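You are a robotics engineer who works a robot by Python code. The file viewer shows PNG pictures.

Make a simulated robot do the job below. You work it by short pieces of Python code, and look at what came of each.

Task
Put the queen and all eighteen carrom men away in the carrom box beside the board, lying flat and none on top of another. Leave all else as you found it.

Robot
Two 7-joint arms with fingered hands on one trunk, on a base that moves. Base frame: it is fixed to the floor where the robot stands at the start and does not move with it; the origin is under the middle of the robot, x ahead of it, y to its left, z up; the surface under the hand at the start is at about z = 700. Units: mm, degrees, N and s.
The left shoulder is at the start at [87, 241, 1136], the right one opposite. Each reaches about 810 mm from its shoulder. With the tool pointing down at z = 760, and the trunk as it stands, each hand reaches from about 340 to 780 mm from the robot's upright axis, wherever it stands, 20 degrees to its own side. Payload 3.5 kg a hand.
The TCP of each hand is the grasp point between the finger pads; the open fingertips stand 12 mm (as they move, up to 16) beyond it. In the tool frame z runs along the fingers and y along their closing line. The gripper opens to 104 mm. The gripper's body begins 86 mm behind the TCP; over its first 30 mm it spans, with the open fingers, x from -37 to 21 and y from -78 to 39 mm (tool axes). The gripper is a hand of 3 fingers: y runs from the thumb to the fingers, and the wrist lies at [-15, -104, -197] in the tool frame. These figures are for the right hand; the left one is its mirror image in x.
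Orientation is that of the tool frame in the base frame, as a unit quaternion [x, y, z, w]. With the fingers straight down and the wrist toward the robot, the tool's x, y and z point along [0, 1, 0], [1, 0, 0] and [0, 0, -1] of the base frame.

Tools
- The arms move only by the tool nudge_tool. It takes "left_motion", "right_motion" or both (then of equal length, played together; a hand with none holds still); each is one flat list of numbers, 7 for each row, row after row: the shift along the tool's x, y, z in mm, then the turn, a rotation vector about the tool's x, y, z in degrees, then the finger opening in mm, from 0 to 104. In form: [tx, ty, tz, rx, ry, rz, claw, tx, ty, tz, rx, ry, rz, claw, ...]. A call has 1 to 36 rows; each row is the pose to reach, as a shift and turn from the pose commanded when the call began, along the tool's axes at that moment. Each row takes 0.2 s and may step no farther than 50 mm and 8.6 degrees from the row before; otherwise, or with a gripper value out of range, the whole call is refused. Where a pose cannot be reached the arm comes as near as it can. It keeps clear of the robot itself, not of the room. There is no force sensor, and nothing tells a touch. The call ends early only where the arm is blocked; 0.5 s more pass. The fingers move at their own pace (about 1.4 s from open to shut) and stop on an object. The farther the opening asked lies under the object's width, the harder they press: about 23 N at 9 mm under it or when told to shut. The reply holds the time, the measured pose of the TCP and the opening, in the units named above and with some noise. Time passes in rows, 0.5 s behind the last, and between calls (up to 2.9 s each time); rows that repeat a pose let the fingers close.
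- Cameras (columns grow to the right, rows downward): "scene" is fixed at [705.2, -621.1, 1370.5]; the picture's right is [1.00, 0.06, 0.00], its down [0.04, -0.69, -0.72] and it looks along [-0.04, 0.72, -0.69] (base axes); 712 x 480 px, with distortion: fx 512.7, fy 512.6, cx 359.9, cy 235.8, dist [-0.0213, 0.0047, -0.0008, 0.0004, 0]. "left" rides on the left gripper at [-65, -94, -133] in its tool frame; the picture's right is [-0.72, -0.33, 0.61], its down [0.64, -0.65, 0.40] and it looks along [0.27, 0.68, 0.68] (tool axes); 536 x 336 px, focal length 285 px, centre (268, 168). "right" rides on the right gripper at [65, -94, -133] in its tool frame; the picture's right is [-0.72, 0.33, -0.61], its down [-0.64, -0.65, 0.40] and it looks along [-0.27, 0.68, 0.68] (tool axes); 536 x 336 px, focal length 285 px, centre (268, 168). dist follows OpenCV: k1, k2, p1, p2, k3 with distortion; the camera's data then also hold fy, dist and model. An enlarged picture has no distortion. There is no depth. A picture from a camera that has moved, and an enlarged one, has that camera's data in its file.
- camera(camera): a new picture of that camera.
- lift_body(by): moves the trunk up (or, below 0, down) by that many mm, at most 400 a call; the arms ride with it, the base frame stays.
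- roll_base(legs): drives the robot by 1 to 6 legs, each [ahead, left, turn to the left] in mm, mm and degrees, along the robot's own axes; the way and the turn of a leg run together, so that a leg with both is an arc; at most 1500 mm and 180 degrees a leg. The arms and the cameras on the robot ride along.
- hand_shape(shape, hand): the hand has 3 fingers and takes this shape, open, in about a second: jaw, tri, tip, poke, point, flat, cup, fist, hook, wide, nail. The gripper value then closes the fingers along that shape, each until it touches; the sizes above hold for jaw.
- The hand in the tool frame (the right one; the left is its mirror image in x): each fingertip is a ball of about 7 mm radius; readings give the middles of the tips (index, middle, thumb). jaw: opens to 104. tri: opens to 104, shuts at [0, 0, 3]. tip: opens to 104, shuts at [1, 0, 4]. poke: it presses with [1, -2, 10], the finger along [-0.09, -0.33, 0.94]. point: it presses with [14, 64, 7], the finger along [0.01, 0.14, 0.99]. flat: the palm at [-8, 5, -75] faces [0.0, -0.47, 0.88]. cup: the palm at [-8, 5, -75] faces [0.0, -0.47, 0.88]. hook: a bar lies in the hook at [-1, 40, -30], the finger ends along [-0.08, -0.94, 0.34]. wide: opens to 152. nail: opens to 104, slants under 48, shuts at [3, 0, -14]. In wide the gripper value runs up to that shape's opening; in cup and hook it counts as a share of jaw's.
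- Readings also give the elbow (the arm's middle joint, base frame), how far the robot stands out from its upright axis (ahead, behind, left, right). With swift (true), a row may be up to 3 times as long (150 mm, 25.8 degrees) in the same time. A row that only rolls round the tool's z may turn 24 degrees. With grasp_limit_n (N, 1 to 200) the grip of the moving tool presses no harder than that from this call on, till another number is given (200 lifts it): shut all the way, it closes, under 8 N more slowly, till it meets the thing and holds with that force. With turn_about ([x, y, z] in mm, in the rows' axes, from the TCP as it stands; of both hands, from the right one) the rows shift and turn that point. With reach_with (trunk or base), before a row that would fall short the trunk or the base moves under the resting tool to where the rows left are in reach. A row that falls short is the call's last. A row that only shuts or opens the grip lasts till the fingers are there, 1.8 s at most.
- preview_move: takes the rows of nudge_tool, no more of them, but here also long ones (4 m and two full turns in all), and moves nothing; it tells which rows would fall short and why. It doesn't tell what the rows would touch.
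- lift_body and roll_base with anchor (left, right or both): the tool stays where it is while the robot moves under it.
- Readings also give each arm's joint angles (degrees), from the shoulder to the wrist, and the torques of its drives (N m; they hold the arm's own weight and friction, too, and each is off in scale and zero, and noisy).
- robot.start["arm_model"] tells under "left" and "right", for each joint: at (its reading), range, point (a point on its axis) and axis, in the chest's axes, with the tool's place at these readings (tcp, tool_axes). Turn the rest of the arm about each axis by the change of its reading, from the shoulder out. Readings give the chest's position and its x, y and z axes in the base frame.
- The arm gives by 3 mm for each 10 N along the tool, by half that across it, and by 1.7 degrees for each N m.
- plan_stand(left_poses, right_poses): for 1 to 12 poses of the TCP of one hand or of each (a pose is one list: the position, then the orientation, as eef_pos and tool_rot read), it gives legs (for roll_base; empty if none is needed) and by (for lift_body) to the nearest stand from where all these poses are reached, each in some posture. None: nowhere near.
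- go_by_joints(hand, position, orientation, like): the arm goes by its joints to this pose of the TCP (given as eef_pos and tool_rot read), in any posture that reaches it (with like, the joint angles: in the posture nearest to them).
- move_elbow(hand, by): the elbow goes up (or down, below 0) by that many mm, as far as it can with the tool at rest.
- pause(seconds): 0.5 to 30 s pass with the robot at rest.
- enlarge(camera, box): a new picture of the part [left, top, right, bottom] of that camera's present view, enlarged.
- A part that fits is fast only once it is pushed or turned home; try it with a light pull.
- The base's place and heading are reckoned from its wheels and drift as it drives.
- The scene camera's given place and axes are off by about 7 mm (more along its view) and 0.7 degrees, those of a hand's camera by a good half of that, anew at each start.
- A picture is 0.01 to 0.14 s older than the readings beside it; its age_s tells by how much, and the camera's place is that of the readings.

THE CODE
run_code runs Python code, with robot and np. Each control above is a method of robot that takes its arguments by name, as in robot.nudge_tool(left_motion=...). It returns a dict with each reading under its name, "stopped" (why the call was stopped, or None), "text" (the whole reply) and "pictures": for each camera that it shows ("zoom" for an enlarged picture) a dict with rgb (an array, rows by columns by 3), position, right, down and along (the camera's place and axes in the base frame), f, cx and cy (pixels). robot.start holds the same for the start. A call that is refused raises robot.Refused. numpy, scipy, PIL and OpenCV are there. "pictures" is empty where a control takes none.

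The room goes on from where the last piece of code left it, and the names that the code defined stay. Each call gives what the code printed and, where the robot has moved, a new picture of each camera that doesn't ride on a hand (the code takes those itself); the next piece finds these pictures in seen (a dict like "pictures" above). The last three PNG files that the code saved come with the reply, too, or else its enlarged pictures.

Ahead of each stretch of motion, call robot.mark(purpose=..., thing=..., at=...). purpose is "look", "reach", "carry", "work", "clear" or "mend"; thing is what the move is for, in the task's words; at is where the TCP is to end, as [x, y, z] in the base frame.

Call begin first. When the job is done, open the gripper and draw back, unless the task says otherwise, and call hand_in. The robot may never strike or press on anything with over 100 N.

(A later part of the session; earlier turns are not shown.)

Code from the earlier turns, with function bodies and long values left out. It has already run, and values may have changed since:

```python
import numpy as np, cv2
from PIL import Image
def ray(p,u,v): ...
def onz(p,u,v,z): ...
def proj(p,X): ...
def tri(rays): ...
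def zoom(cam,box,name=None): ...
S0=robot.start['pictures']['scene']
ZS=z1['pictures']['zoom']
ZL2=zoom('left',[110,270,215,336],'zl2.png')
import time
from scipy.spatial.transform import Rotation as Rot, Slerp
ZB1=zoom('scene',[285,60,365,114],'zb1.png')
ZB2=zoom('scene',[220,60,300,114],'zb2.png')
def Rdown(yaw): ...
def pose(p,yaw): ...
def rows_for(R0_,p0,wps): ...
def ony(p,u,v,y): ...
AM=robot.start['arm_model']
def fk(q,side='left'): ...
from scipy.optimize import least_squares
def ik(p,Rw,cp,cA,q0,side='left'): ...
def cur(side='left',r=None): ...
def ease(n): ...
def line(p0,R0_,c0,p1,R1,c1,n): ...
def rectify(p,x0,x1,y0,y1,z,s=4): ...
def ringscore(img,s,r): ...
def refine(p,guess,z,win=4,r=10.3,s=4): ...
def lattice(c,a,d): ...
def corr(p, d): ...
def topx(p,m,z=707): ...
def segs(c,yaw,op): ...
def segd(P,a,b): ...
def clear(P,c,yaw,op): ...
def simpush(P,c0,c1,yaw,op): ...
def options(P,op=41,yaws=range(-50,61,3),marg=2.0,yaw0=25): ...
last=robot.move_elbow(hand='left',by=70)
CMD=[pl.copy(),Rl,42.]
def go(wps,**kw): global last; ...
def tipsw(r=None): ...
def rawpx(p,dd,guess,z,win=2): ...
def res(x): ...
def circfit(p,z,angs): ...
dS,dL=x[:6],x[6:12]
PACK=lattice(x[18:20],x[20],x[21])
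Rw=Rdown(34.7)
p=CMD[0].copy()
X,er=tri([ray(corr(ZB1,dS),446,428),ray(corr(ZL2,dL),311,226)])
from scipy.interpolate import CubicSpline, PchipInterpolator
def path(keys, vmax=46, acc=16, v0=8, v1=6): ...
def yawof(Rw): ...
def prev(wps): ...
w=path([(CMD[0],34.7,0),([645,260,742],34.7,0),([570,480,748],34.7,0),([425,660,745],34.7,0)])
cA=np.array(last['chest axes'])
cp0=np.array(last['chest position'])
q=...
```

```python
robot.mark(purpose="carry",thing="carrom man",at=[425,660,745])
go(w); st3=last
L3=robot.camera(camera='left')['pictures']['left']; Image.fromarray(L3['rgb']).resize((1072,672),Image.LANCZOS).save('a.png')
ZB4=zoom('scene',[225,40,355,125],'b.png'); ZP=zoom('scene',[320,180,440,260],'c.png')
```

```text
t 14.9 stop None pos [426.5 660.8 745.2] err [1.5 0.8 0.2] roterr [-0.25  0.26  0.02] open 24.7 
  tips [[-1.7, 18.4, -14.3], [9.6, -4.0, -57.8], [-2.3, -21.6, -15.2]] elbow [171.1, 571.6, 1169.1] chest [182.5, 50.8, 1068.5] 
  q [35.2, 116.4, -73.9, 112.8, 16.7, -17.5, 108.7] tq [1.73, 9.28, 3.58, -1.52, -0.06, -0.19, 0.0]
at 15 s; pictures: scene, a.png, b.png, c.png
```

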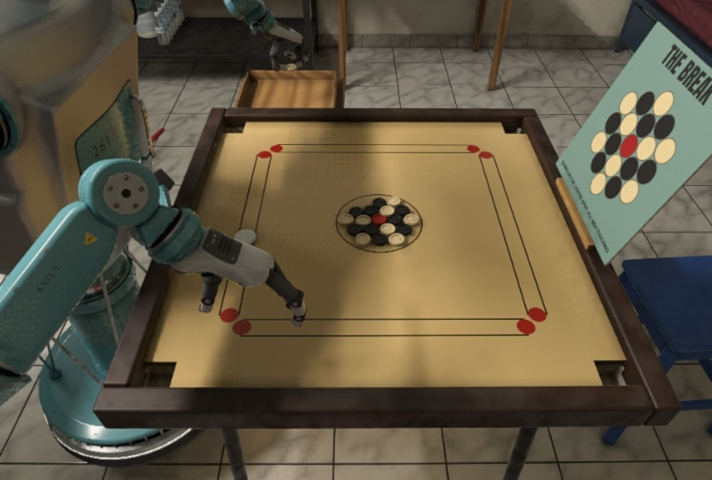

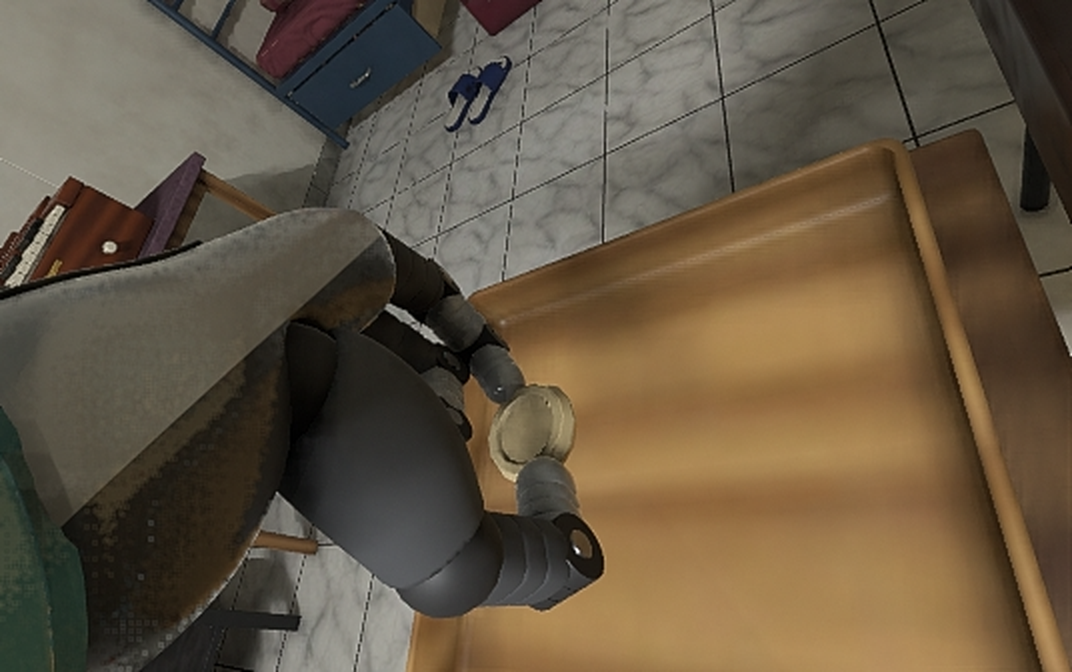

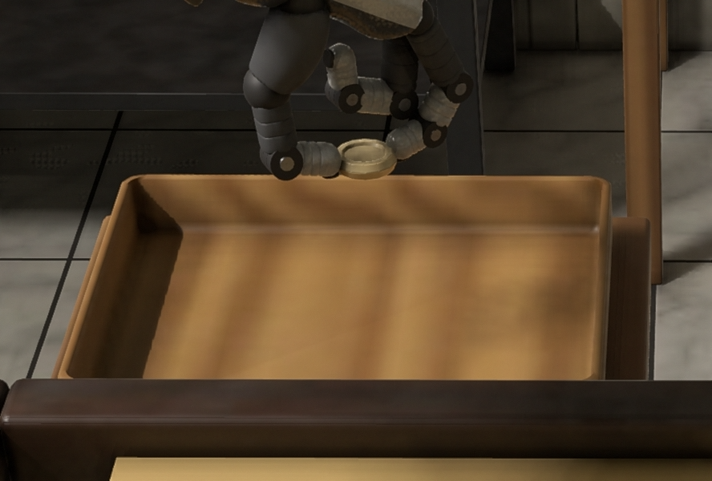

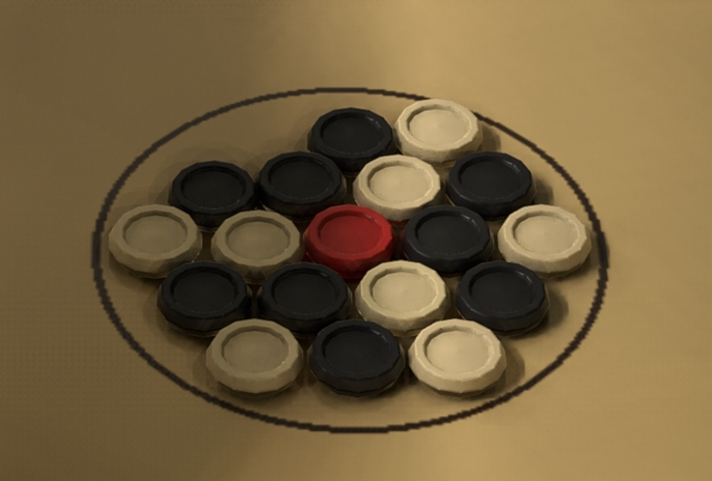

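```python
Za=zoom('left',[400,45,510,125],'a.png'); Zb=zoom('left',[205,130,335,250],'b.png'); Zc=zoom('scene',[265,48,315,82],'c.png')
print(proj(corr(Zc,dS),tipsw()),proj(corr(Zb,dL),tipsw()),Zc['f'])
```

```text
[[457.25 215.05]
 [304.46  -7.78]
 [264.13 257.25]] [[211.96 167.38]
 [ 33.07 210.68]
 [272.3  314.79]] 7200.0
at 15 s; pictures: a.png, b.png, c.png
```

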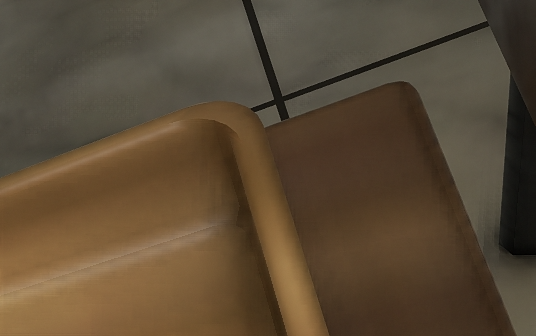

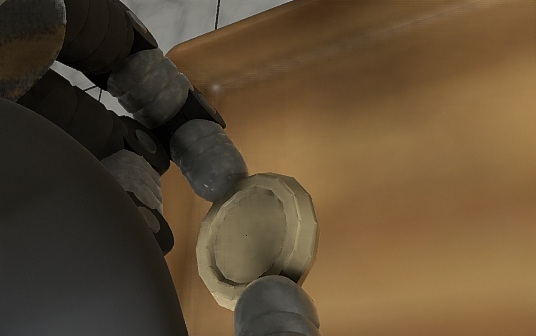

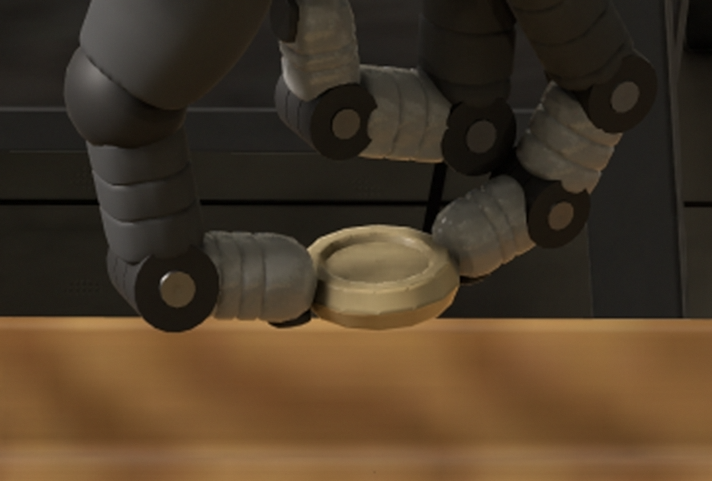

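```python
cS=lambda p:corr(p,dS); cL=lambda p:corr(p,dL)
print('near-right rim',tri([ray(cS(ZB1),436,424),ray(cL(Za),232,110)]))
print('far-right rim',tri([ray(cS(ZB1),452,99),ray(cL(Zb),172,50)]))
print('far-right floor',tri([ray(cS(ZB1),433,183),ray(cL(Zb),214,89)]))
ims=[]
for z in (685,645):
    a=rectify(cS(ZB4),230,600,510,860,z,2); b=rectify(cL(L3),230,600,510,860,z,2)
    for im in (a,b):
        for xx in range(250,600,50): cv2.line(im,(int((xx-230)*2),0),(int((xx-230)*2),12),(255,255,0)); cv2.putText(im,str(xx),(int((xx-230)*2),24),0,.4,(255,255,0))
        for yy in range(550,860,50): cv2.line(im,(0,int((860-yy)*2)),(12,int((860-yy)*2)),(255,255,0)); cv2.putText(im,str(yy),(14,int((860-yy)*2)),0,.4,(255,255,0))
    Image.fromarray(np.hstack([a,b])).save(f'r{z}.png')
```

```text
near-right rim (array([549.95, 566.48, 689.34]), [np.float64(2.166452478459009), np.float64(2.16645247845874)])
far-right rim (array([532.72, 773.71, 689.97]), [np.float64(0.7306622799151897), np.float64(0.7306622799151528)])
far-right floor (array([526.57, 772.08, 662.49]), [np.float64(0.704159489568534), np.float64(0.7041594895683435)])
at 15 s; pictures: r685.png, r645.png
```

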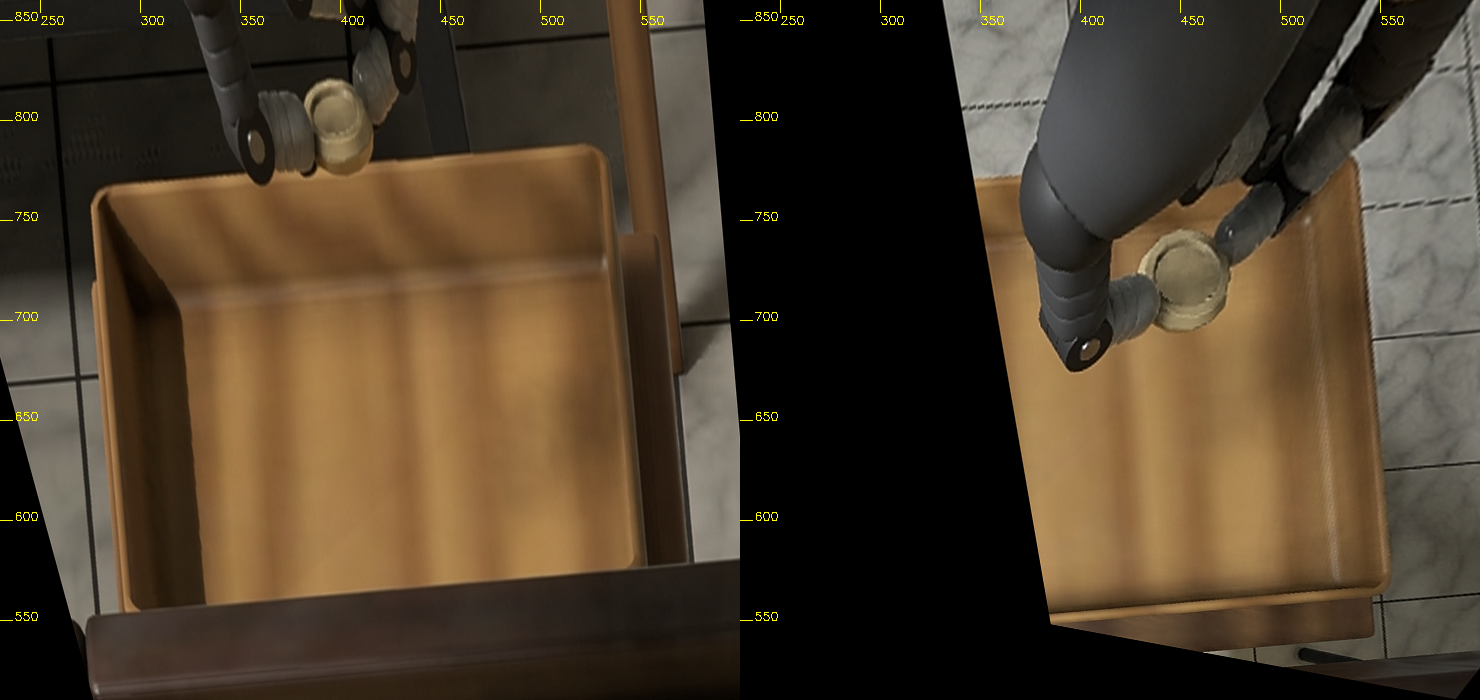

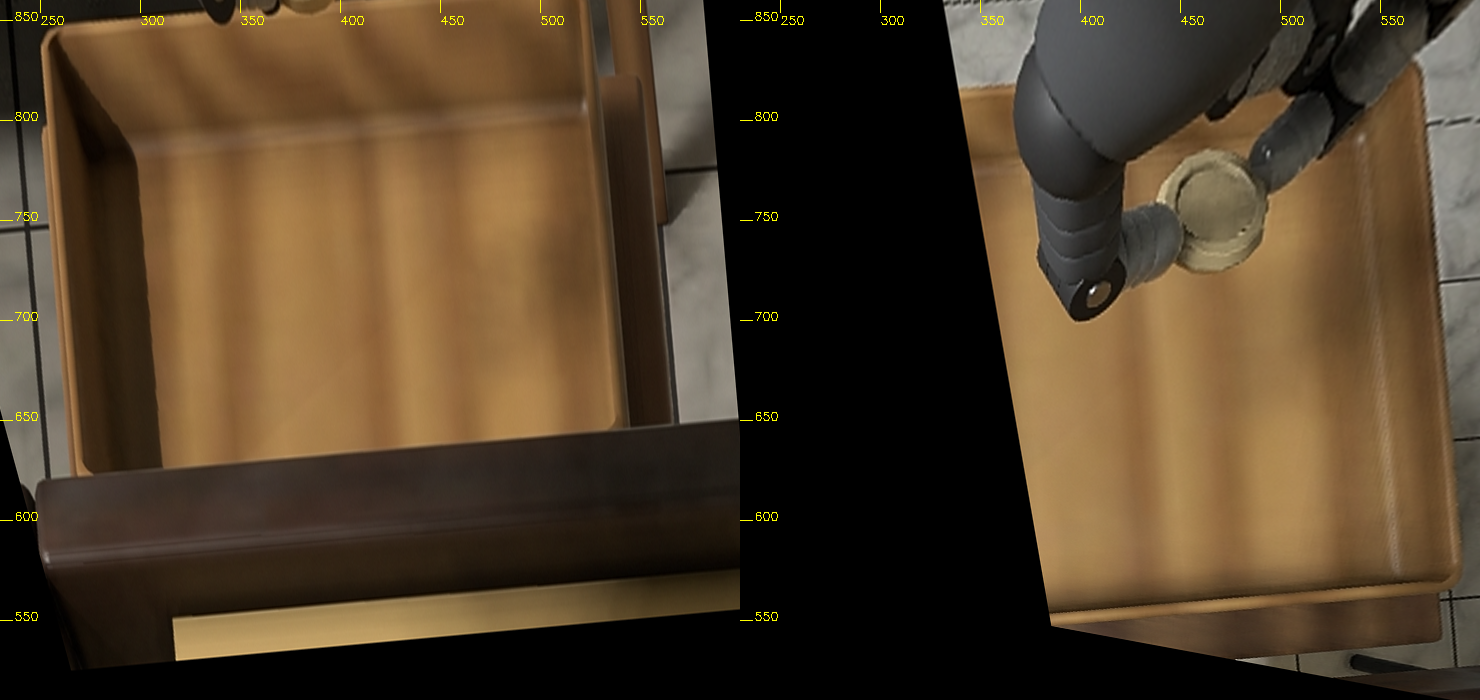

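```python
Zf=zoom('left',[270,80,536,336])
for z in range(650,672,2):
    a=rectify(cS(ZB4),400,520,630,680,z,2).astype(np.float32); b=rectify(cL(Zf),400,520,630,680,z,2).astype(np.float32)
    def hp(i):
        g=np.log(i.mean(2)+5); g=cv2.GaussianBlur(g,(0,0),2)-cv2.GaussianBlur(g,(0,0),12); return g[10:-10,10:-10].ravel()
    def hc(i):
        g=np.log(i[...,0]+5)-np.log(i[...,1]+5); g=cv2.GaussianBlur(g,(0,0),4)-cv2.GaussianBlur(g,(0,0),20); return g[10:-10,10:-10].ravel()
    print(z,np.corrcoef(hp(a),hp(b))[0,1].round(3),np.corrcoef(hc(a),hc(b))[0,1].round(3))
BA=np.radians(4.6); bu=np.array([np.cos(BA),np.sin(BA)]); bv=np.array([-np.sin(BA),np.cos(BA)]); BC=np.array([415.,662.])
def rectb(p,z,s=2.4,U=150,V=125):
    us=np.arange(-U,U,1/s); vs=np.arange(V,-V,-1/s); Uu,Vv=np.meshgrid(us,vs)
    X=BC+Uu.ravel()[:,None]*bu+Vv.ravel()[:,None]*bv
    uv=proj(p,np.c_[X,np.full(len(X),z)]).astype(np.float32)
    im=cv2.remap(p['rgb'],uv[:,0].reshape(Uu.shape),uv[:,1].reshape(Uu.shape),cv2.INTER_CUBIC)
    for k in range(-140,141,20):
        cv2.line(im,(int((k+U)*s),0),(int((k+U)*s),10),(255,255,0)); cv2.putText(im,str(k),(int((k+U)*s)-8,22),0,.35,(255,255,0))
        cv2.line(im,(0,int((V-k)*s)),(10,int((V-k)*s)),(255,255,0)); cv2.putText(im,str(k),(12,int((V-k)*s)+4),0,.35,(255,255,0))
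    return im
for z in (689,659): Image.fromarray(np.hstack([rectb(cS(ZB4),z),rectb(cL(L3),z)])).save(f'r{z}.png')
```

```text
650 0.356 0.53
652 0.579 0.654
654 0.707 0.776
656 0.826 0.874
658 0.926 0.951
660 0.975 0.988
662 0.944 0.978
664 0.855 0.93
666 0.737 0.857
668 0.614 0.768
670 0.493 0.667
at 15 s; pictures: r689.png, r659.png
```

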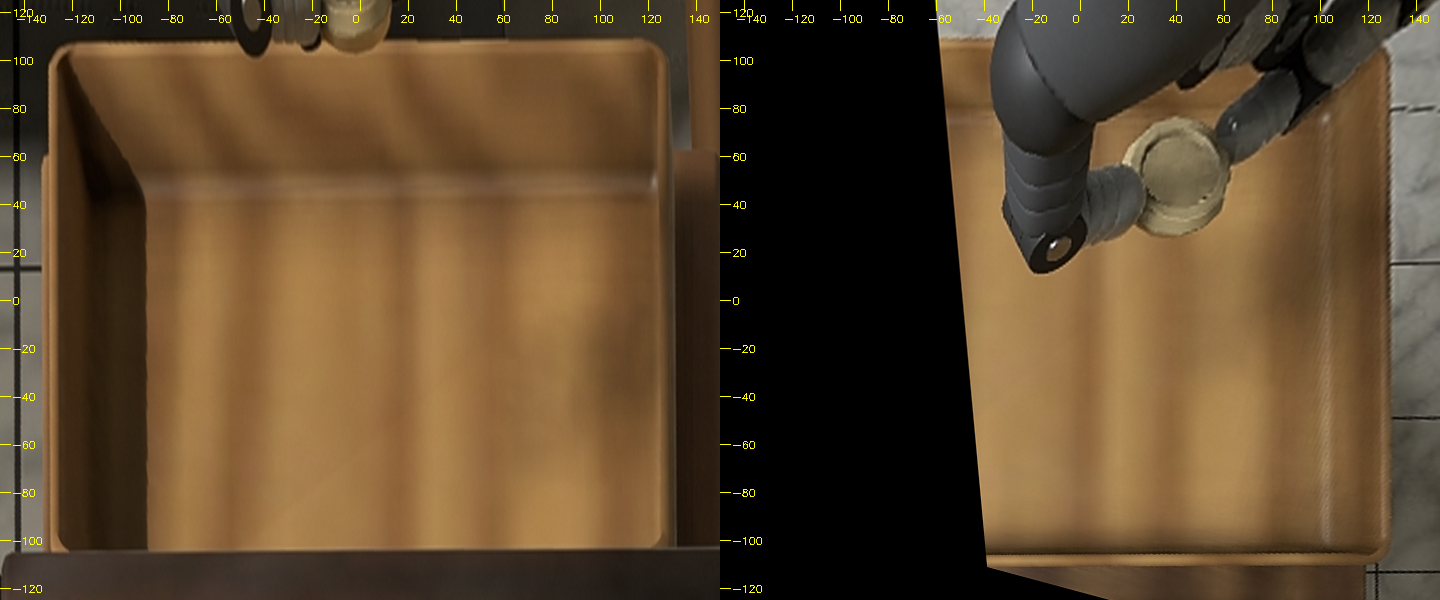

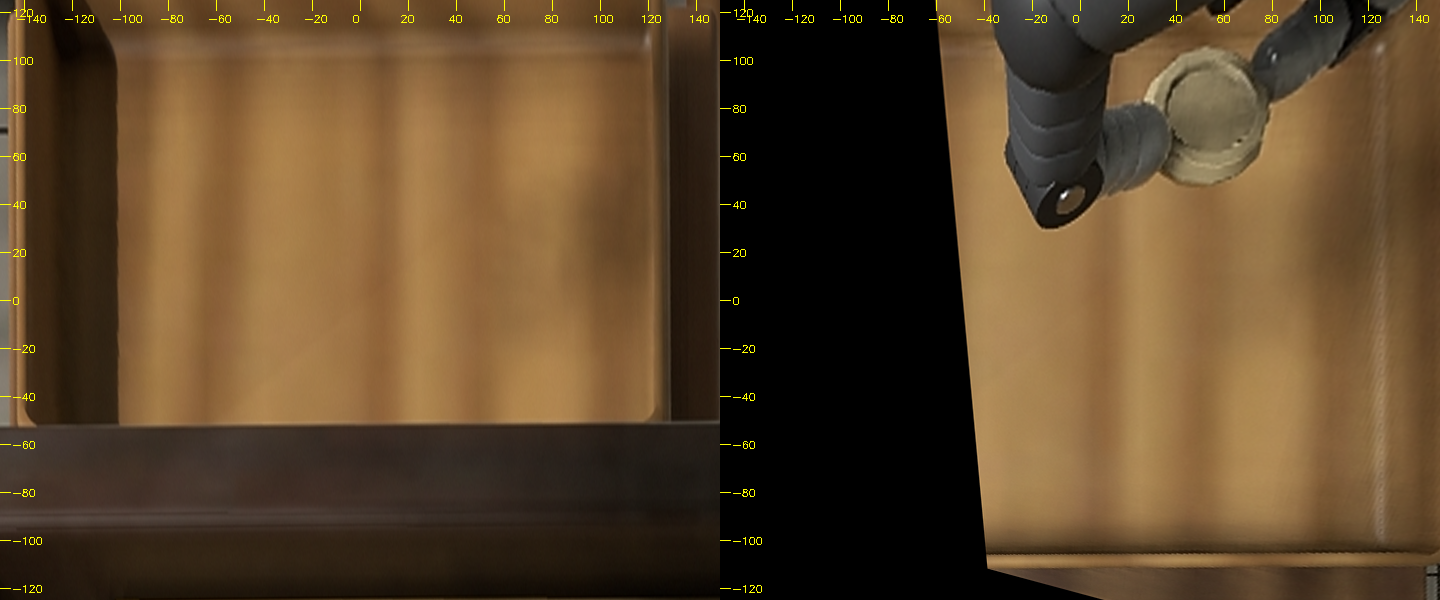

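```python
p3,R3=cur('left',st3)
def ontoolx(p,u,v,xv):
    o,d=ray(cS(p),u,v); o=R3.inv().apply(o-p3); d=R3.inv().apply(d); return o+d*(xv-o[0])/d[0]
print('thumb knuckle',ontoolx(Zc,177,290,-9),'index dip',ontoolx(Zc,561,216,-8),'index pip',ontoolx(Zc,624,95,-7),'mid pip',ontoolx(Zc,482,136,3),'mid dip',ontoolx(Zc,345,124,3),'thumb mcp',ontoolx(Zc,112,88,-2))
from scipy.optimize import minimize
N=19
def cons(z):
    P=z[:2*N].reshape(N,2); a=z[2*N:3*N]; m=z[-1]
    u=np.c_[np.cos(a),np.sin(a)]; out=[]
    for L_,r_ in ((60,7.5),(-48,9.5),(0,17)):
        Q=P+L_*u; out+=[125-r_-np.abs(Q[:,0])-m-1.5,105-r_-np.abs(Q[:,1])-m-1.5]
    i,j=np.tril_indices(N,-1); D=P[j]-P[i]
    al=(D*u[i]).sum(1); t=np.clip(al,-38,38)
    out.append(np.linalg.norm(D-t[:,None]*u[i],axis=1)-15.5-6.5-m)
    out.append(np.linalg.norm(D,axis=1)-31-m)
    return np.concatenate(out)
rng=np.random.default_rng(0); best=[]
t0=time.time()
for k in range(40):
    g=np.array([[uu,vv] for vv in np.linspace(70,-70,4) for uu in np.linspace(80,-80,5)])+rng.normal(0,12,(20,2)); g=g[rng.permutation(20)[:N]]
    if k%2: g=g[np.argsort(-(g@[-0.5,0.85]))]
    else: g=g[np.argsort(-np.linalg.norm(g,axis=1))] if k%4 else g[np.argsort(np.linalg.norm(g,axis=1))]
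    a0=np.clip(np.arctan2(np.abs(g[:,0])/125,np.abs(g[:,1])/105),0.1,1.3)
    s=minimize(lambda z:-z[-1],np.r_[g.ravel(),a0,-10],jac=lambda z:np.r_[np.zeros(3*N),-1.],constraints=dict(type='ineq',fun=cons),bounds=[(None,None)]*(2*N)+[(np.radians(0),np.radians(80))]*N+[(None,None)],method='SLSQP',options=dict(maxiter=150))
    best.append((s.x[-1]+min(0,cons(s.x).min()),k,s.x))
    if time.time()-t0>45: break
best.sort(key=lambda b:-b[0]); print([(round(b[0],1),b[1]) for b in best])
def drawlay(z,name):
    im=np.full((480,560,3),255,np.uint8); f=lambda p:(int(280+2*p[0]),int(240-2*p[1]))
    cv2.rectangle(im,f((-125,105)),f((125,-105)),(0,0,0)); P=z[:2*N].reshape(N,2)
    for i in range(N):
        u=np.array([np.cos(z[2*N+i]),np.sin(z[2*N+i])]); cv2.circle(im,f(P[i]),31,(0,0,200)); cv2.line(im,f(P[i]-44*u),f(P[i]+44*u),(200,0,0)); cv2.putText(im,str(i),f(P[i]),0,.5,(0,0,0))
    return im
Image.fromarray(np.hstack([drawlay(b[2],'') for b in best[:2]])).save('a.png')
```

```text
thumb knuckle [ -9.   -42.09 -16.23] index dip [ -8.    36.99 -12.54] index pip [ -7.    52.01 -32.69] mid pip [  3.    26.69 -26.16] mid dip [  3.    -0.9  -34.48] thumb mcp [ -2.   -47.92 -53.41]
[(np.float64(6.5), 7), (np.float64(6.4), 9), (np.float64(5.6), 10), (np.float64(5.4), 4), (np.float64(5.1), 0), (np.float64(4.2), 5), (np.float64(4.1), 2), (np.float64(-17.2), 6), (np.float64(-24.7), 3), (np.float64(-41.9), 1), (np.float64(-367.4), 8)]
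at 15 s; pictures: a.png
```

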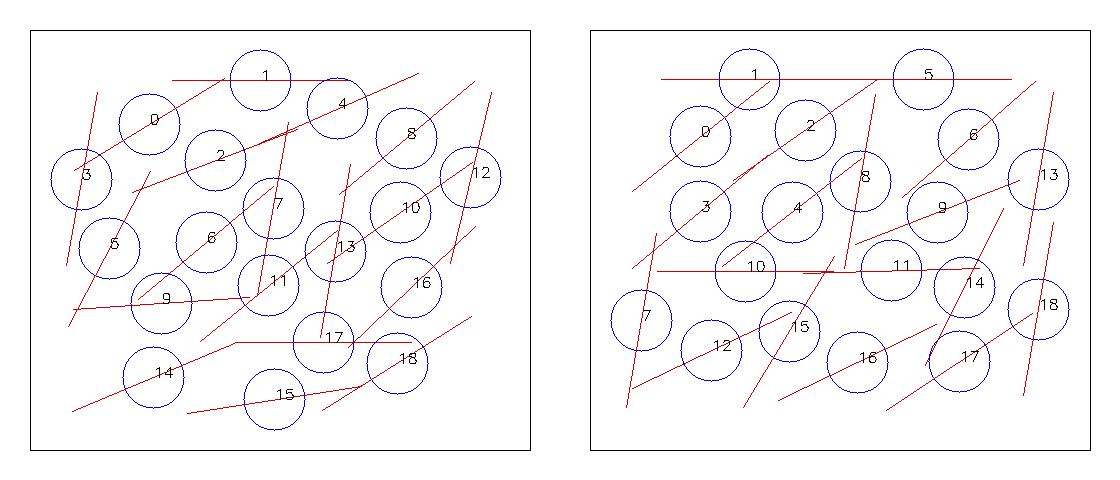

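```python
LAY=best[0][2].copy(); SP=LAY[:2*N].reshape(N,2); SY=np.degrees(LAY[2*N:3*N])+4.6
SW=BC+SP[:,:1]*bu+SP[:,1:]*bv; print(np.c_[SP,SW,SY])
cA=np.array(last['chest axes']); cp0=np.array(last['chest position']); qn=np.array(last['left_joint angles'])
def ik_el(p,Rw,q0,ez):
    m=AM['left']; lo,hi=np.array(m['range']).T; pc=cA@(np.array(p)-cp0); Rc=cA@Rw.as_matrix()
    def f(q):
        a,b,pts=fk(q); return np.r_[a-pc,3*Rot.from_matrix(b@Rc.T).as_rotvec(degrees=True),0.3*((cA.T@pts[3]+cp0)[2]-ez),0.001*(q-q0)]
    return least_squares(f,np.clip(q0,lo+1,hi-1),bounds=(lo,hi)).x
def follow(q,w,show=False):
    els=[];qs=[];es=[]
    for a in w:
        q,e,el=ik(a[0],a[1],cp0,cA,q); els.append(el); qs.append(q); es.append(e)
    return np.array(qs),np.array(els),max(es)
q=qn
for ez in (1169,1100,1050,1000,950,900,870):
    q=ik_el(CMD[0],CMD[1],q,ez)
    w=path([(CMD[0],34.7,0),([560,450,742],10,0),([690,250,735],-15,0),([720,185,694],-20,0)])
    qs,els,e=follow(q,w); print(ez,q.round(0),'-> elbow',els[-1].round(0),'min z',els[:,2].min().round(0),'q',qs[-1].round(0),'j6min',qs[:,5].min().round(0),round(e,1))
```

```text
[[-65.32  57.62 345.27 714.2   36.21]
 [ -9.53  79.95 399.08 740.93   4.6 ]
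 [-32.41  39.54 379.52 698.82  25.31]
 [-99.12  30.36 313.77 684.32  84.6 ]
 [ 28.85  65.52 438.5  729.62  28.11]
 [-85.16  -4.49 330.47 650.69  66.93]
 [-36.9   -1.38 378.33 657.66  44.44]
 [ -3.44  15.66 410.31 677.33  84.6 ]
 [ 63.45  50.93 474.16 717.86  44.54]
 [-59.18 -31.6  358.54 625.75   8.58]
 [ 60.1   13.53 473.83 680.31  39.37]
 [ -5.55 -22.86 411.3  638.77  43.72]
 [ 95.35  31.13 507.55 700.68  81.01]
 [ 27.76  -5.53 443.11 658.72  84.6 ]
 [-63.17 -68.94 357.57 588.22  27.28]
 [ -2.66 -79.95 418.76 582.09  13.59]
 [ 65.99 -23.55 482.66 643.82  48.18]
 [ 21.73 -51.4  440.78 612.5    4.6 ]
 [ 58.67 -61.88 478.45 605.02  36.79]]
1169 [ 35. 116. -74. 113.  15. -18. 111.] -> elbow [412. 414. 883.] min z 883.0 q [ 61.  28. -56.  86.  35. -62.  28.] j6min -68.0 0.0
1100 [  82.  116. -102.  113.   46.  -30.   64.] -> elbow [455. 436. 983.] min z 983.0 q [ 89.  34. -98.  86.  47. -45.  52.] j6min -52.0 0.0
1050 [ 106.  119. -114.  113.   51.  -39.   49.] -> elbow [ 472.  424. 1027.] min z 1027.0 q [ 100.   31. -116.   86.   49.  -36.   64.] j6min -49.0 0.0
1000 [ 124.  125. -122.  113.   51.  -48.   38.] -> elbow [ 482.  406. 1059.] min z 1000.0 q [ 108.   26. -129.   86.   49.  -30.   74.] j6min -52.0 0.0
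950 [ 139.  131. -126.  113.   50.  -57.   29.] -> elbow [ 484.  400. 1067.] min z 950.0 q [ 110.   25. -133.   86.   49.  -28.   77.] j6min -60.0 0.0
900 [ 152.  138. -127.  113.   47.  -67.   20.] -> elbow [ 484.  400. 1067.] min z 896.0 q [ 110.   25. -133.   86.   49.  -28.   77.] j6min -70.0 0.0
870 [ 160.  142. -126.  113.   45.  -73.   14.] -> elbow [119. 469. 832.] min z 832.0 q [ 170.  147. -147.  133.   76.  -61.  -18.] j6min -76.0 304.8
at 15 s; pictures: none, as the robot has not moved
```

```python
q=np.array([-5,35,55,113,30,-90,10.])
for ez in (830,870,910,950,1000,1050,1100,1140):
    q=ik_el(CMD[0],CMD[1],q,ez); out=[]
    for tgt,ya in (([720,185,694],-20),([640,145,694],31)):
        w=path([(CMD[0],34.7,0),([540,450,742],(34.7+ya)/2,0),(np.array(tgt)+[-25,60,40],ya,0),(tgt,ya,0)])
        qs,els,e=follow(q,w); out+=[els[-1].round(0),els[:,2].min().round(0),qs[:,5].min().round(0),round(e,1),np.abs(qs[-1]-q).sum().round(0)]
    print(ez,q.round(0),(cA.T@fk(q)[2][3]+cp0).round(0),out)
```

```text
830 [ -8.  31.  56. 113.  39. -81.   4.] [120. 467. 830.] [array([373., 325., 816.]), np.float64(802.0), np.float64(-87.0), np.float64(0.0), np.float64(210.0), array([321., 242., 789.]), np.float64(773.0), np.float64(-106.0), np.float64(0.0), np.float64(314.0)]
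870 [-20.  38.  54. 113.  45. -73.  14.] [ 87. 495. 870.] [array([381., 352., 827.]), np.float64(827.0), np.float64(-81.0), np.float64(0.0), np.float64(229.0), array([343., 275., 796.]), np.float64(787.0), np.float64(-109.0), np.float64(0.0), np.float64(344.0)]
910 [-30.  44.  53. 113.  48. -65.  22.] [ 70. 517. 910.] [array([388., 371., 838.]), np.float64(838.0), np.float64(-76.0), np.float64(0.0), np.float64(257.0), array([359., 297., 805.]), np.float64(802.0), np.float64(-110.0), np.float64(0.0), np.float64(371.0)]
950 [-41.  49.  54. 113.  50. -57.  29.] [ 62. 535. 950.] [array([394., 384., 848.]), np.float64(848.0), np.float64(-73.0), np.float64(0.0), np.float64(287.0), array([373., 313., 815.]), np.float64(814.0), np.float64(-111.0), np.float64(0.0), np.float64(396.0)]
1000 [-56.  55.  58. 113.  51. -48.  38.] [  63.  553. 1000.] [array([ 466.,  439., 1083.]), np.float64(1000.0), np.float64(-51.0), np.float64(38.1), np.float64(218.0), array([ 466.,  437., 1086.]), np.float64(996.0), np.float64(-80.0), np.float64(76.8), np.float64(218.0)]
1050 [-66.  59.  62. 113.  51. -43.  44.] [  70.  562. 1030.] [array([ 466.,  439., 1083.]), np.float64(1027.0), np.float64(-48.0), np.float64(38.1), np.float64(197.0), array([ 466.,  437., 1086.]), np.float64(1023.0), np.float64(-80.0), np.float64(76.8), np.float64(207.0)]
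1100 [-66.  59.  62. 113.  52. -43.  44.] [  72.  563. 1030.] [array([ 466.,  439., 1083.]), np.float64(1027.0), np.float64(-48.0), np.float64(38.1), np.float64(198.0), array([ 466.,  437., 1086.]), np.float64(1023.0), np.float64(-80.0), np.float64(76.8), np.float64(207.0)]
1140 [-66.  59.  62. 113.  52. -44.  44.] [  73.  563. 1030.] [array([ 466.,  439., 1083.]), np.float64(1027.0), np.float64(-48.0), np.float64(38.1), np.float64(198.0), array([ 466.,  437., 1086.]), np.float64(1023.0), np.float64(-80.0), np.float64(76.8), np.float64(208.0)]
at 15 s; pictures: none, as the robot has not moved
```

```python
ZPLACE=659.8
def spot_tcp(k):
    f=np.array(last['left_fingertips']); m=(f[0]+f[2])/2; m[2]=0
    return np.r_[SW[k],0]-Rdown(SY[k]).apply([m[0]*0.6,m[1]*0.6,0])
k=0; t=spot_tcp(k)
w=path([(CMD[0],34.7,0),(t+[12,-8,708],SY[k],0),(t+[0,0,684],SY[k],0),(t+[0,0,ZPLACE],SY[k],0)],v1=3)
print(np.array([a[0] for a in w]))
robot.mark(purpose="carry",thing="carrom man",at=[float(t[0]),float(t[1]),ZPLACE])
go(w)
Zc=zoom('scene',[245,65,305,105],'a.png')
robot.mark(purpose="clear",thing="carrom man",at=[float(t[0]),float(t[1]),ZPLACE])
go([(CMD[0],CMD[1],39)])
Zd=zoom('scene',[245,65,305,105],'b.png'); Ze=zoom('left',[200,140,380,300],'c.png')
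```

```text
[[413.95 667.93 743.54]
 [393.09 682.8  736.41]
 [365.81 701.94 716.87]
 [346.63 714.88 690.91]
 [345.33 715.73 668.98]
 [345.33 715.73 659.8 ]]
t 17.2 stop None pos [345.5 715.3 659.3] err [ 0.17 -0.43 -0.5 ] roterr [-0.15  0.21 -0.21] open 24.6 
  tips [[-1.7, 18.4, -14.3], [9.1, -2.9, -56.8], [-2.3, -21.6, -15.2]] elbow [112.6, 577.9, 1086.9] chest [182.6, 50.8, 1068.6] 
  q [79.9, 111.2, -122.0, 95.6, -6.3, -8.2, 114.9] tq [-0.58, 5.0, 3.3, -0.96, -0.04, -0.14, 0.03]
t 18.5 stop None pos [345.6 715.3 659.3] err [ 0.27 -0.43 -0.5 ] roterr [-0.15  0.21 -0.21] open 38.5 
  tips [[-1.4, 27.3, -13.5], [9.0, -3.9, -49.1], [-1.6, -26.6, -15.2]] elbow [112.6, 577.9, 1086.9] chest [182.6, 50.7, 1068.6] 
  q [79.9, 111.2, -122.0, 95.6, -6.3, -8.2, 114.9] tq [-0.87, 4.69, 3.32, -1.3, -0.06, -0.19, 0.04]
at 19 s; pictures: scene, a.png, b.png, c.png
```

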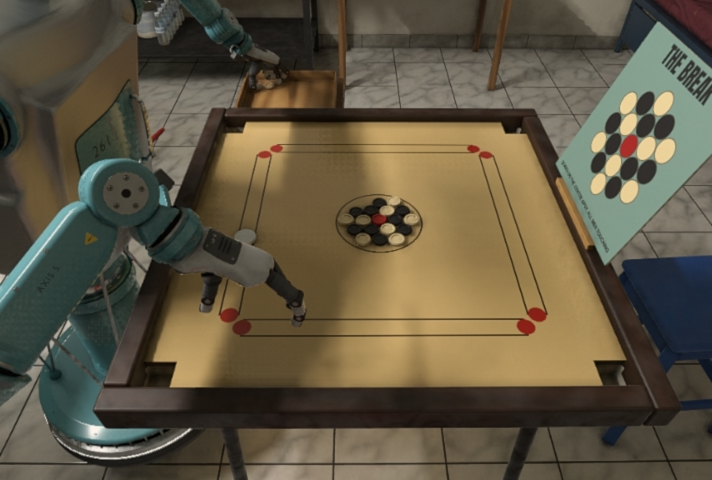

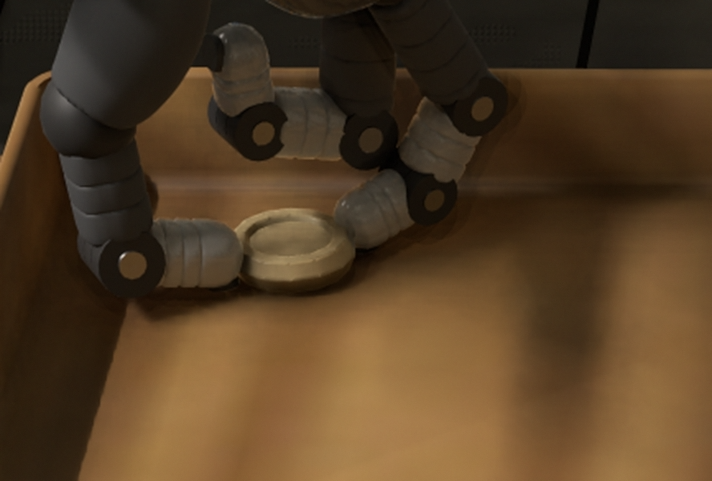

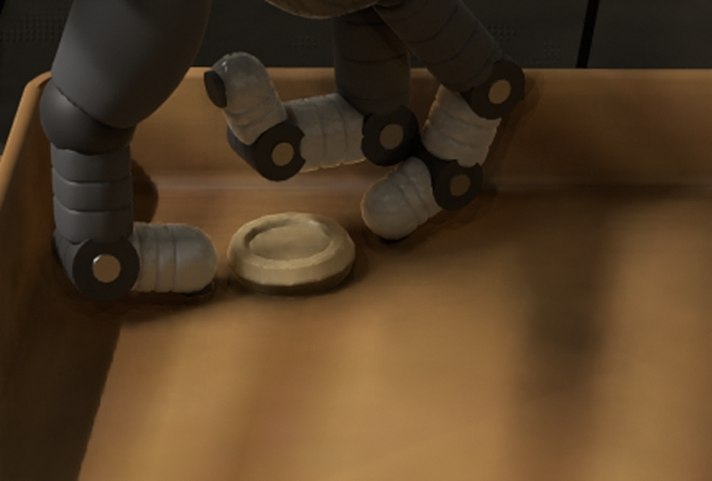

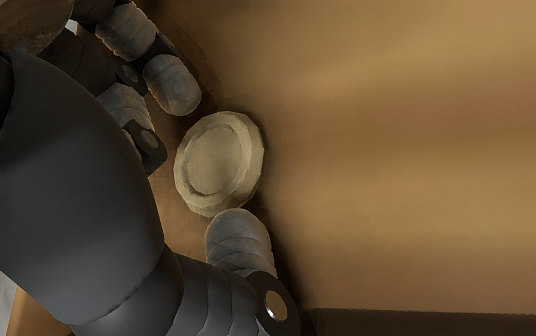

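```python
COL=list('wbwbbwbwwrbwbbwbwbw'); ZTOP=705.0
def feat(im,s=4):
    g=np.log(im.astype(np.float32).mean(2)+8); g=cv2.GaussianBlur(g,(0,0),0.3*s)
    gx=cv2.Sobel(g,cv2.CV_32F,1,0); gy=cv2.Sobel(g,cv2.CV_32F,0,1); m=np.hypot(gx,gy)+1e-6; w=np.minimum(m,0.3)/m
    return np.stack([gx*w,gy*w],2)
def patch(p,c,h,z=None): return rectify(p,c[0]-h,c[0]+h+1e-3,c[1]-h-1e-3,c[1]+h,z or ZTOP,4)
yy,xx=np.mgrid[-64:65,-64:65]; MASK=(np.hypot(xx,yy)<4*13.0)[...,None]
TM={}
for c in 'wbr':
    T=np.mean([feat(patch(cS(p_),PACK[i],16)) for p_ in (ZS,) for i in range(19) if COL[i]==c],0)*MASK; TM[c]=(T/np.linalg.norm(T)).astype(np.float32)
def track(p,guess,cols,win=8):
    out=[];sc=[]
    for g,c in zip(guess,cols):
        F=feat(patch(p,g,16+win)); num=cv2.matchTemplate(F,TM[c],cv2.TM_CCORR)
        den=np.sqrt(cv2.matchTemplate((F**2).sum(2),MASK[...,0].astype(np.float32),cv2.TM_CCORR)); S=num/den
        i,j=np.unravel_index(S.argmax(),S.shape); out.append([g[0]-win+j/4,g[1]+win-i/4]); sc.append(S.max())
    return np.array(out),np.array(sc)
def overlay(p,P,name,plan=None):
    x0,x1,y0,y1=590,800,20,230; im=rectify(p,x0,x1,y0,y1,ZTOP,3).copy(); f=lambda q:(int(round((q[0]-x0)*3)),int(round((y1-q[1])*3)))
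    for i,q in enumerate(P): cv2.circle(im,f(q),33,(0,255,0)); cv2.putText(im,str(i),(f(q)[0]-8,f(q)[1]+5),0,.5,(0,255,255))
    if plan:
        for a,b in segs(*plan): cv2.line(im,f(a),f(b),(0,120,255),3)
    if name: Image.fromarray(im).save(name)
    return im
MEN=PACK[1:].copy(); MC=COL[1:]
ZP=cS(zoom('scene',[312,175,446,265])); M2,sc=track(ZP,MEN,MC); print(np.c_[M2,M2-MEN,sc]); MEN=M2
o=options(MEN); print(o[:4]); overlay(ZP,MEN,'a.png',(MEN[o[0][1]],o[0][2],41))
ZCAR=742; ZPICK=692.6
def reach_keys(p0,y0,tg,yaw,s,D,op):
    Rw=Rdown(yaw); xt=Rw.apply([1,0,0]); t=np.r_[tg,0]+1.2*xt; st=t+s*D*xt
    d=st[:2]-p0[:2]; L_=np.linalg.norm(d); d=np.r_[d/L_,0]; pz=np.r_[p0[:2],0]; yi=lambda f:y0+(yaw-y0)*f
    return [(p0,y0,39),(pz+[0,0,676],y0,39),(pz+4*d+[0,0,702],y0,op),(pz+45*d+[0,0,733],yi(.06),op),(pz+130*d+[0,0,ZCAR],yi(.25),op),(st-130*d+[0,0,ZCAR-6],yi(.82),op),(st-35*d+[0,0,722],yi(.99),op),(st-2*d+[0,0,706],yaw,op),(st+[0,0,696],yaw,op)],t,st
def carry_keys(p0,y0,t,yaw):
    d=t[:2]-p0[:2]; d=np.r_[d/np.linalg.norm(d),0]; pz=np.r_[p0[:2],0]; yi=lambda f:y0+(yaw-y0)*f
    return [(p0,y0,0),(pz+3*d+[0,0,718],y0,0),(pz+50*d+[0,0,732],yi(.05),0),(pz+200*d+[0,0,ZCAR],yi(.4),0),(t-110*d+[0,0,ZCAR],yi(.86),0),(t-40*d+[0,0,732],yi(.98),0),(t-3*d+[0,0,702],yaw,0),(t+[0,0,680],yaw,0),(t+[0,0,ZPLACE],yaw,0)]
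P=MEN.copy(); q=np.array(last['left_joint angles']); p0=CMD[0].copy(); y0=SY[0]
for k in range(1,19):
    c,i,yaw,s,D,cl=options(P)[0]; nrm=np.array([-np.sin(np.radians(yaw)),np.cos(np.radians(yaw))])
    ks,t,st=reach_keys(p0,y0,P[i],yaw,s,D,41); w=path(ks); qs,els,e=follow(q,w); q=qs[-1]
    a=f"{k} pick {P[i].round(0)} yaw {yaw} D {D} n {len(w)} e {e:.1f} elb {els[-1].round(0)} minz {els[:,2].min():.0f} dq {np.abs(np.diff(qs,axis=0)).max():.0f}"
    P=np.delete(simpush(P,P[i]+s*D*nrm,P[i],yaw,41) if D else P,i,0)
    w=path(carry_keys(t+[0,0,708],yaw,np.r_[SW[k],0],SY[k]),v1=3); qs,els,e=follow(q,w); q=qs[-1]; p0=w[-1][0]; y0=SY[k]
    print(a,f"| n {len(w)} e {e:.1f} elb {els[-1].round(0)} q {q.round(0)} dq {np.abs(np.diff(qs,axis=0)).max():.0f}")
```

```text
[[688.81 177.38   2.5   -4.5    0.75]
 [717.87 184.5   -0.25   0.     0.94]
 [644.09 145.4    3.25  -5.     0.5 ]
 [672.91 153.02   0.25   0.     0.61]
 [705.98 153.63   1.5   -2.     0.91]
 [736.3  158.5    0.     0.25   0.87]
 [627.2  121.28   0.    -0.25   0.86]
 [661.02 121.4    2.    -2.75   0.84]
 [690.84 126.77   0.     0.     0.83]
 [722.91 129.39   0.25   0.     0.86]
 [754.72 132.25   0.25   0.25   0.94]
 [645.38  95.29   0.     0.     0.5 ]
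 [677.7   97.15   0.5   -0.75   0.59]
 [709.01 100.52   0.     0.     0.93]
 [741.08 103.39   0.25   0.25   0.87]
 [663.8   69.04   0.25   0.     0.86]
 [695.37  71.66   0.     0.     0.81]
 [727.44  74.27   0.25   0.     0.93]]
[(np.float64(11.36), 17, 34, -1, np.float64(9.0), np.float64(-6.837157373168976)), (np.float64(11.8), 1, -20, 1, np.float64(8.0), np.float64(-5.765573492765094)), (np.float64(11.92), 1, -23, 1, np.float64(8.0), np.float64(-5.86470168816224)), (np.float64(12.48), 17, 37, -1, np.float64(10.0), np.float64(-7.5592696976502936))]
1 pick [727.  74.] yaw 34 D 9.0 n 20 e 0.0 elb [467. 242. 925.] minz 912 dq 14 | n 20 e 0.0 elb [ 208.  594. 1075.] q [ 20.  97. -75.  70.  36.  29.  64.] dq 14
2 pick [661.  68.] yaw -20 D 7.0 n 20 e 0.0 elb [425. 353. 868.] minz 868 dq 11 | n 19 e 0.0 elb [ 129.  585. 1079.] q [  82.  108. -121.   95.    1.   -4.  100.] dq 11
3 pick [694.  80.] yaw 7 D 3.0 n 19 e 0.0 elb [451. 324. 895.] minz 895 dq 12 | n 20 e 0.0 elb [ 183.  589. 1116.] q [ 36. 106. -88. 113.  20. -47. 148.] dq 11
4 pick [741. 108.] yaw 31 D 11.0 n 20 e 0.0 elb [469. 271. 922.] minz 905 dq 12 | n 19 e 0.0 elb [ 190.  594. 1071.] q [ 57.  98. -97.  83.  42.  -2.  69.] dq 12
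5 pick [754. 142.] yaw 58 D 0.0 n 18 e 0.0 elb [473. 239. 938.] minz 920 dq 15 | n 18 e 0.0 elb [ 157.  587. 1109.] q [  53.  107. -104.  118.    7.  -46.  139.] dq 15
6 pick [644.  99.] yaw -20 D 10.0 n 18 e 10.9 elb [391. 365. 838.] minz 838 dq 24 | n 18 e 0.0 elb [ 190.  589. 1117.] q [ 31. 106. -83. 110. -11. -30. 142.] dq 16
7 pick [623. 130.] yaw -50 D 0.0 n 17 e 24.5 elb [ 466.  439. 1083.] minz 1083 dq 31 | n 22 e 5.9 elb [ 170.  591. 1034.] q [-64.  80.  39. 106.  33. -64. 119.] dq 8
8 pick [636. 159.] yaw 58 D 1.0 n 16 e 89.1 elb [ 467.  436. 1087.] minz 1032 dq 10 | n 17 e 77.3 elb [ 172.  590. 1021.] q [-49.  79.  29.  88.  42. -30.  69.] dq 13
9 pick [717. 193.] yaw -20 D 9.0 n 16 e 27.5 elb [ 465.  439. 1083.] minz 1018 dq 9 | n 16 e 12.0 elb [ 29. 531. 996.] q [-60.  49.  46. 106.  80. -26. -16.] dq 13
10 pick [738. 161.] yaw -50 D 1.0 n 17 e 56.8 elb [ 466.  439. 1083.] minz 1002 dq 22 | n 17 e 38.2 elb [ 168.  591. 1032.] q [-61.  79.  38.  95.  35. -30.  75.] dq 24
11 pick [683. 182.] yaw 4 D 4.0 n 16 e 37.5 elb [ 466.  438. 1084.] minz 1032 dq 9 | n 16 e 24.4 elb [ 84. 563. 998.] q [-55.  61.  38. 112.  25. -42.  72.] dq 11
12 pick [662. 158.] yaw 31 D 4.0 n 16 e 69.6 elb [ 466.  437. 1085.] minz 1003 dq 12 | n 16 e 57.8 elb [ 275.  585. 1051.] q [-66. 100.  36.  87.  47. -53. 118.] dq 9
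13 pick [708. 160.] yaw -8 D 0.0 n 17 e 52.0 elb [ 466.  438. 1084.] minz 1053 dq 8 | n 17 e 34.7 elb [ 211.  593. 1041.] q [-62.  88.  35. 105.  36. -65. 125.] dq 8
14 pick [724. 133.] yaw -50 D 0.0 n 22 e 64.3 elb [ 466.  438. 1084.] minz 1035 dq 33 | n 17 e 45.9 elb [ 13. 516. 987.] q [-59.  44.  41. 120.  32. -34.  42.] dq 17
15 pick [708. 107.] yaw 58 D 0.0 n 17 e 2.3 elb [469. 246. 929.] minz 828 dq 30 | n 16 e 0.0 elb [ 145.  588. 1080.] q [  77.  106. -116.  114.   -1.  -17.   95.] dq 15
16 pick [677. 108.] yaw 19 D 0.0 n 16 e 0.0 elb [461. 344. 916.] minz 916 dq 11 | n 16 e 0.0 elb [ 207.  594. 1058.] q [ 58.  94. -89. 104.  25. -40. 104.] dq 8
17 pick [653. 127.] yaw -35 D 0.0 n 16 e 0.0 elb [434. 437. 934.] minz 934 dq 7 | n 16 e 0.0 elb [ 159.  591. 1072.] q [  78.  103. -113.  102.   41.   -4.   48.] dq 13
18 pick [686. 138.] yaw 25 D 0.0 n 16 e 0.0 elb [465. 359. 930.] minz 930 dq 13 | n 15 e 0.0 elb [ 198.  594. 1061.] q [ 65.  96. -98. 110.  17. -37. 102.] dq 9
at 19 s; pictures: a.png
```

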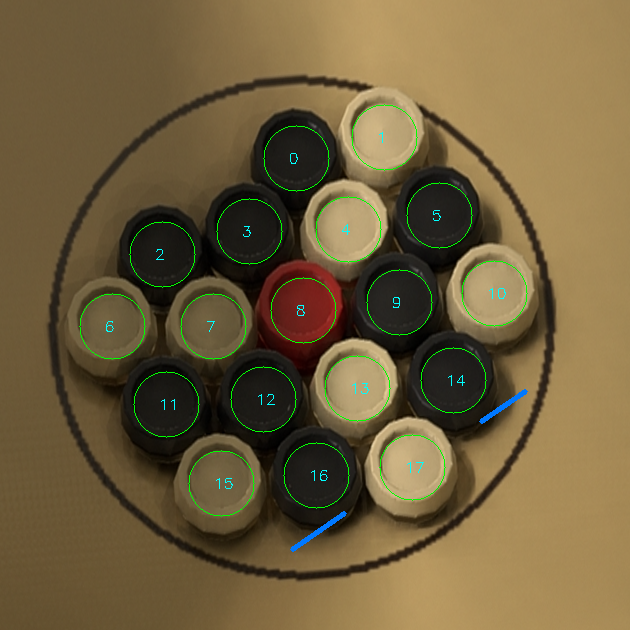

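```python
def simall(q,P,k0,p0,y0,verbose=True,**kw):
    P=P.copy(); rec=[]
    for k in range(k0,19):
        c,i,yaw,s,D,cl=options(P,**kw)[0]; nrm=np.array([-np.sin(np.radians(yaw)),np.cos(np.radians(yaw))])
        ks,t,st=reach_keys(p0,y0,P[i],yaw,s,D,41); w=path(ks); qs,els,e=follow(q,w); q=qs[-1]
        a=f"{k} {P[i].round(0)} y{yaw} D{D:.0f} e{e:.0f} el{els[-1].round(0)} mz{els[:,2].min():.0f} j6 {qs[:,5].min():.0f} dq{np.abs(np.diff(qs,axis=0)).max():.0f}"
        P=np.delete(simpush(P,P[i]+s*D*nrm,P[i],yaw,41) if D else P,i,0)
        w=path(carry_keys(t+[0,0,708],yaw,np.r_[SW[k],0],SY[k]),v1=3); qs,els,e=follow(q,w); q=qs[-1]; p0=w[-1][0]; y0=SY[k]
        print(a,f"| e{e:.0f} el{els[-1].round(0)} q{q.round(0)}")
q=ik_el(CMD[0],CMD[1],np.array([-20,38,54,100,45,-60,14.]),920); print(q)
simall(q,MEN,1,CMD[0].copy(),SY[0],yaws=range(-35,50,3),yaw0=10)
```

```text
[-38.66  39.59  50.4   96.08  57.57 -42.92   5.86]
1 [718. 184.] y-20 D8 e0 el[391. 383. 845.] mz845 j6 -78 dq18 | e0 el[123. 528. 892.] q[-15.  48.  49.  70.  81. -61. -51.]
2 [683. 173.] y4 D3 e0 el[355. 330. 805.] mz804 j6 -91 dq11 | e0 el[ 83. 468. 848.] q[-17.  31.  55.  95.  55. -61. -18.]
3 [639. 147.] y31 D8 e0 el[319. 255. 787.] mz772 j6 -106 dq10 | e0 el[105. 381. 790.] q[ -7.  13.  57. 113.   4. -80.  38.]
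4 [730.  70.] y34 D8 e0 el[404. 169. 874.] mz765 j6 -113 dq13 | e0 el[170. 473. 823.] q[  4.  33.  54.  83.  42. -68. -23.]
5 [622. 113.] y49 D6 e0 el[304. 175. 803.] mz764 j6 -108 dq10 | e7 el[ 44. 405. 831.] q[-23.  18.  50. 118.  17. -70.  39.]
6 [739. 158.] y-23 D8 e0 el[401. 333. 839.] mz808 j6 -90 dq10 | e0 el[ 75. 424. 822.] q[-16.  22.  52. 110.  32. -65.  11.]
7 [757. 126.] y-35 D11 e0 el[426. 304. 860.] mz809 j6 -86 dq12 | e0 el[166. 415. 789.] q[  4.  20.  43. 106.  -4. -85.  47.]
8 [742.  98.] y49 D8 e0 el[428. 169. 903.] mz777 j6 -115 dq14 | e0 el[187. 467. 817.] q[  7.  32.  45.  88.  26. -67.   5.]
9 [658.  62.] y-23 D9 e0 el[347. 258. 799.] mz779 j6 -94 dq8 | e0 el[ 65. 420. 825.] q[-17.  20.  59. 106.  60. -71. -37.]
10 [692.  72.] y4 D1 e0 el[353. 212. 813.] mz767 j6 -98 dq10 | e0 el[191. 432. 795.] q[  9.  24.  49.  95.  24. -71.  -4.]
11 [642.  94.] y-35 D5 e0 el[328. 273. 788.] mz774 j6 -94 dq8 | e0 el[139. 383. 781.] q[ -1.  13.  54. 112.  22. -74.  -0.]
12 [712.  97.] y25 D6 e0 el[367. 181. 834.] mz764 j6 -101 dq10 | e0 el[279. 411. 796.] q[ 27.  20.  42.  87. -16. -79.  36.]
13 [670. 102.] y-5 D3 e0 el[326. 227. 795.] mz770 j6 -98 dq8 | e0 el[229. 369. 772.] q[ 17.  11.  46. 105. -16. -84.  37.]
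14 [650. 126.] y-35 D3 e0 el[326. 278. 787.] mz765 j6 -100 dq7 | e0 el[ 88. 343. 787.] q[-10.   5.  61. 120.  39. -75. -21.]
15 [666. 152.] y49 D2 e3 el[327. 168. 817.] mz760 j6 -101 dq12 | e0 el[126. 378. 783.] q[ -3.  12.  55. 114.  41. -78. -29.]
16 [697. 154.] y10 D0 e0 el[336. 220. 801.] mz764 j6 -97 dq9 | e0 el[216. 383. 775.] q[ 14.  14.  48. 104.   8. -76.   3.]
17 [694. 123.] y-35 D3 e0 el[359. 260. 806.] mz771 j6 -96 dq8 | e0 el[169. 406. 785.] q[  5.  18.  57. 102.  45. -83. -42.]
18 [725. 128.] y10 D0 e0 el[358. 197. 822.] mz767 j6 -97 dq10 | e0 el[204. 361. 768.] q[ 12.   9.  49. 110.  15. -78.  -8.]
at 19 s; pictures: none, as the robot has not moved
```

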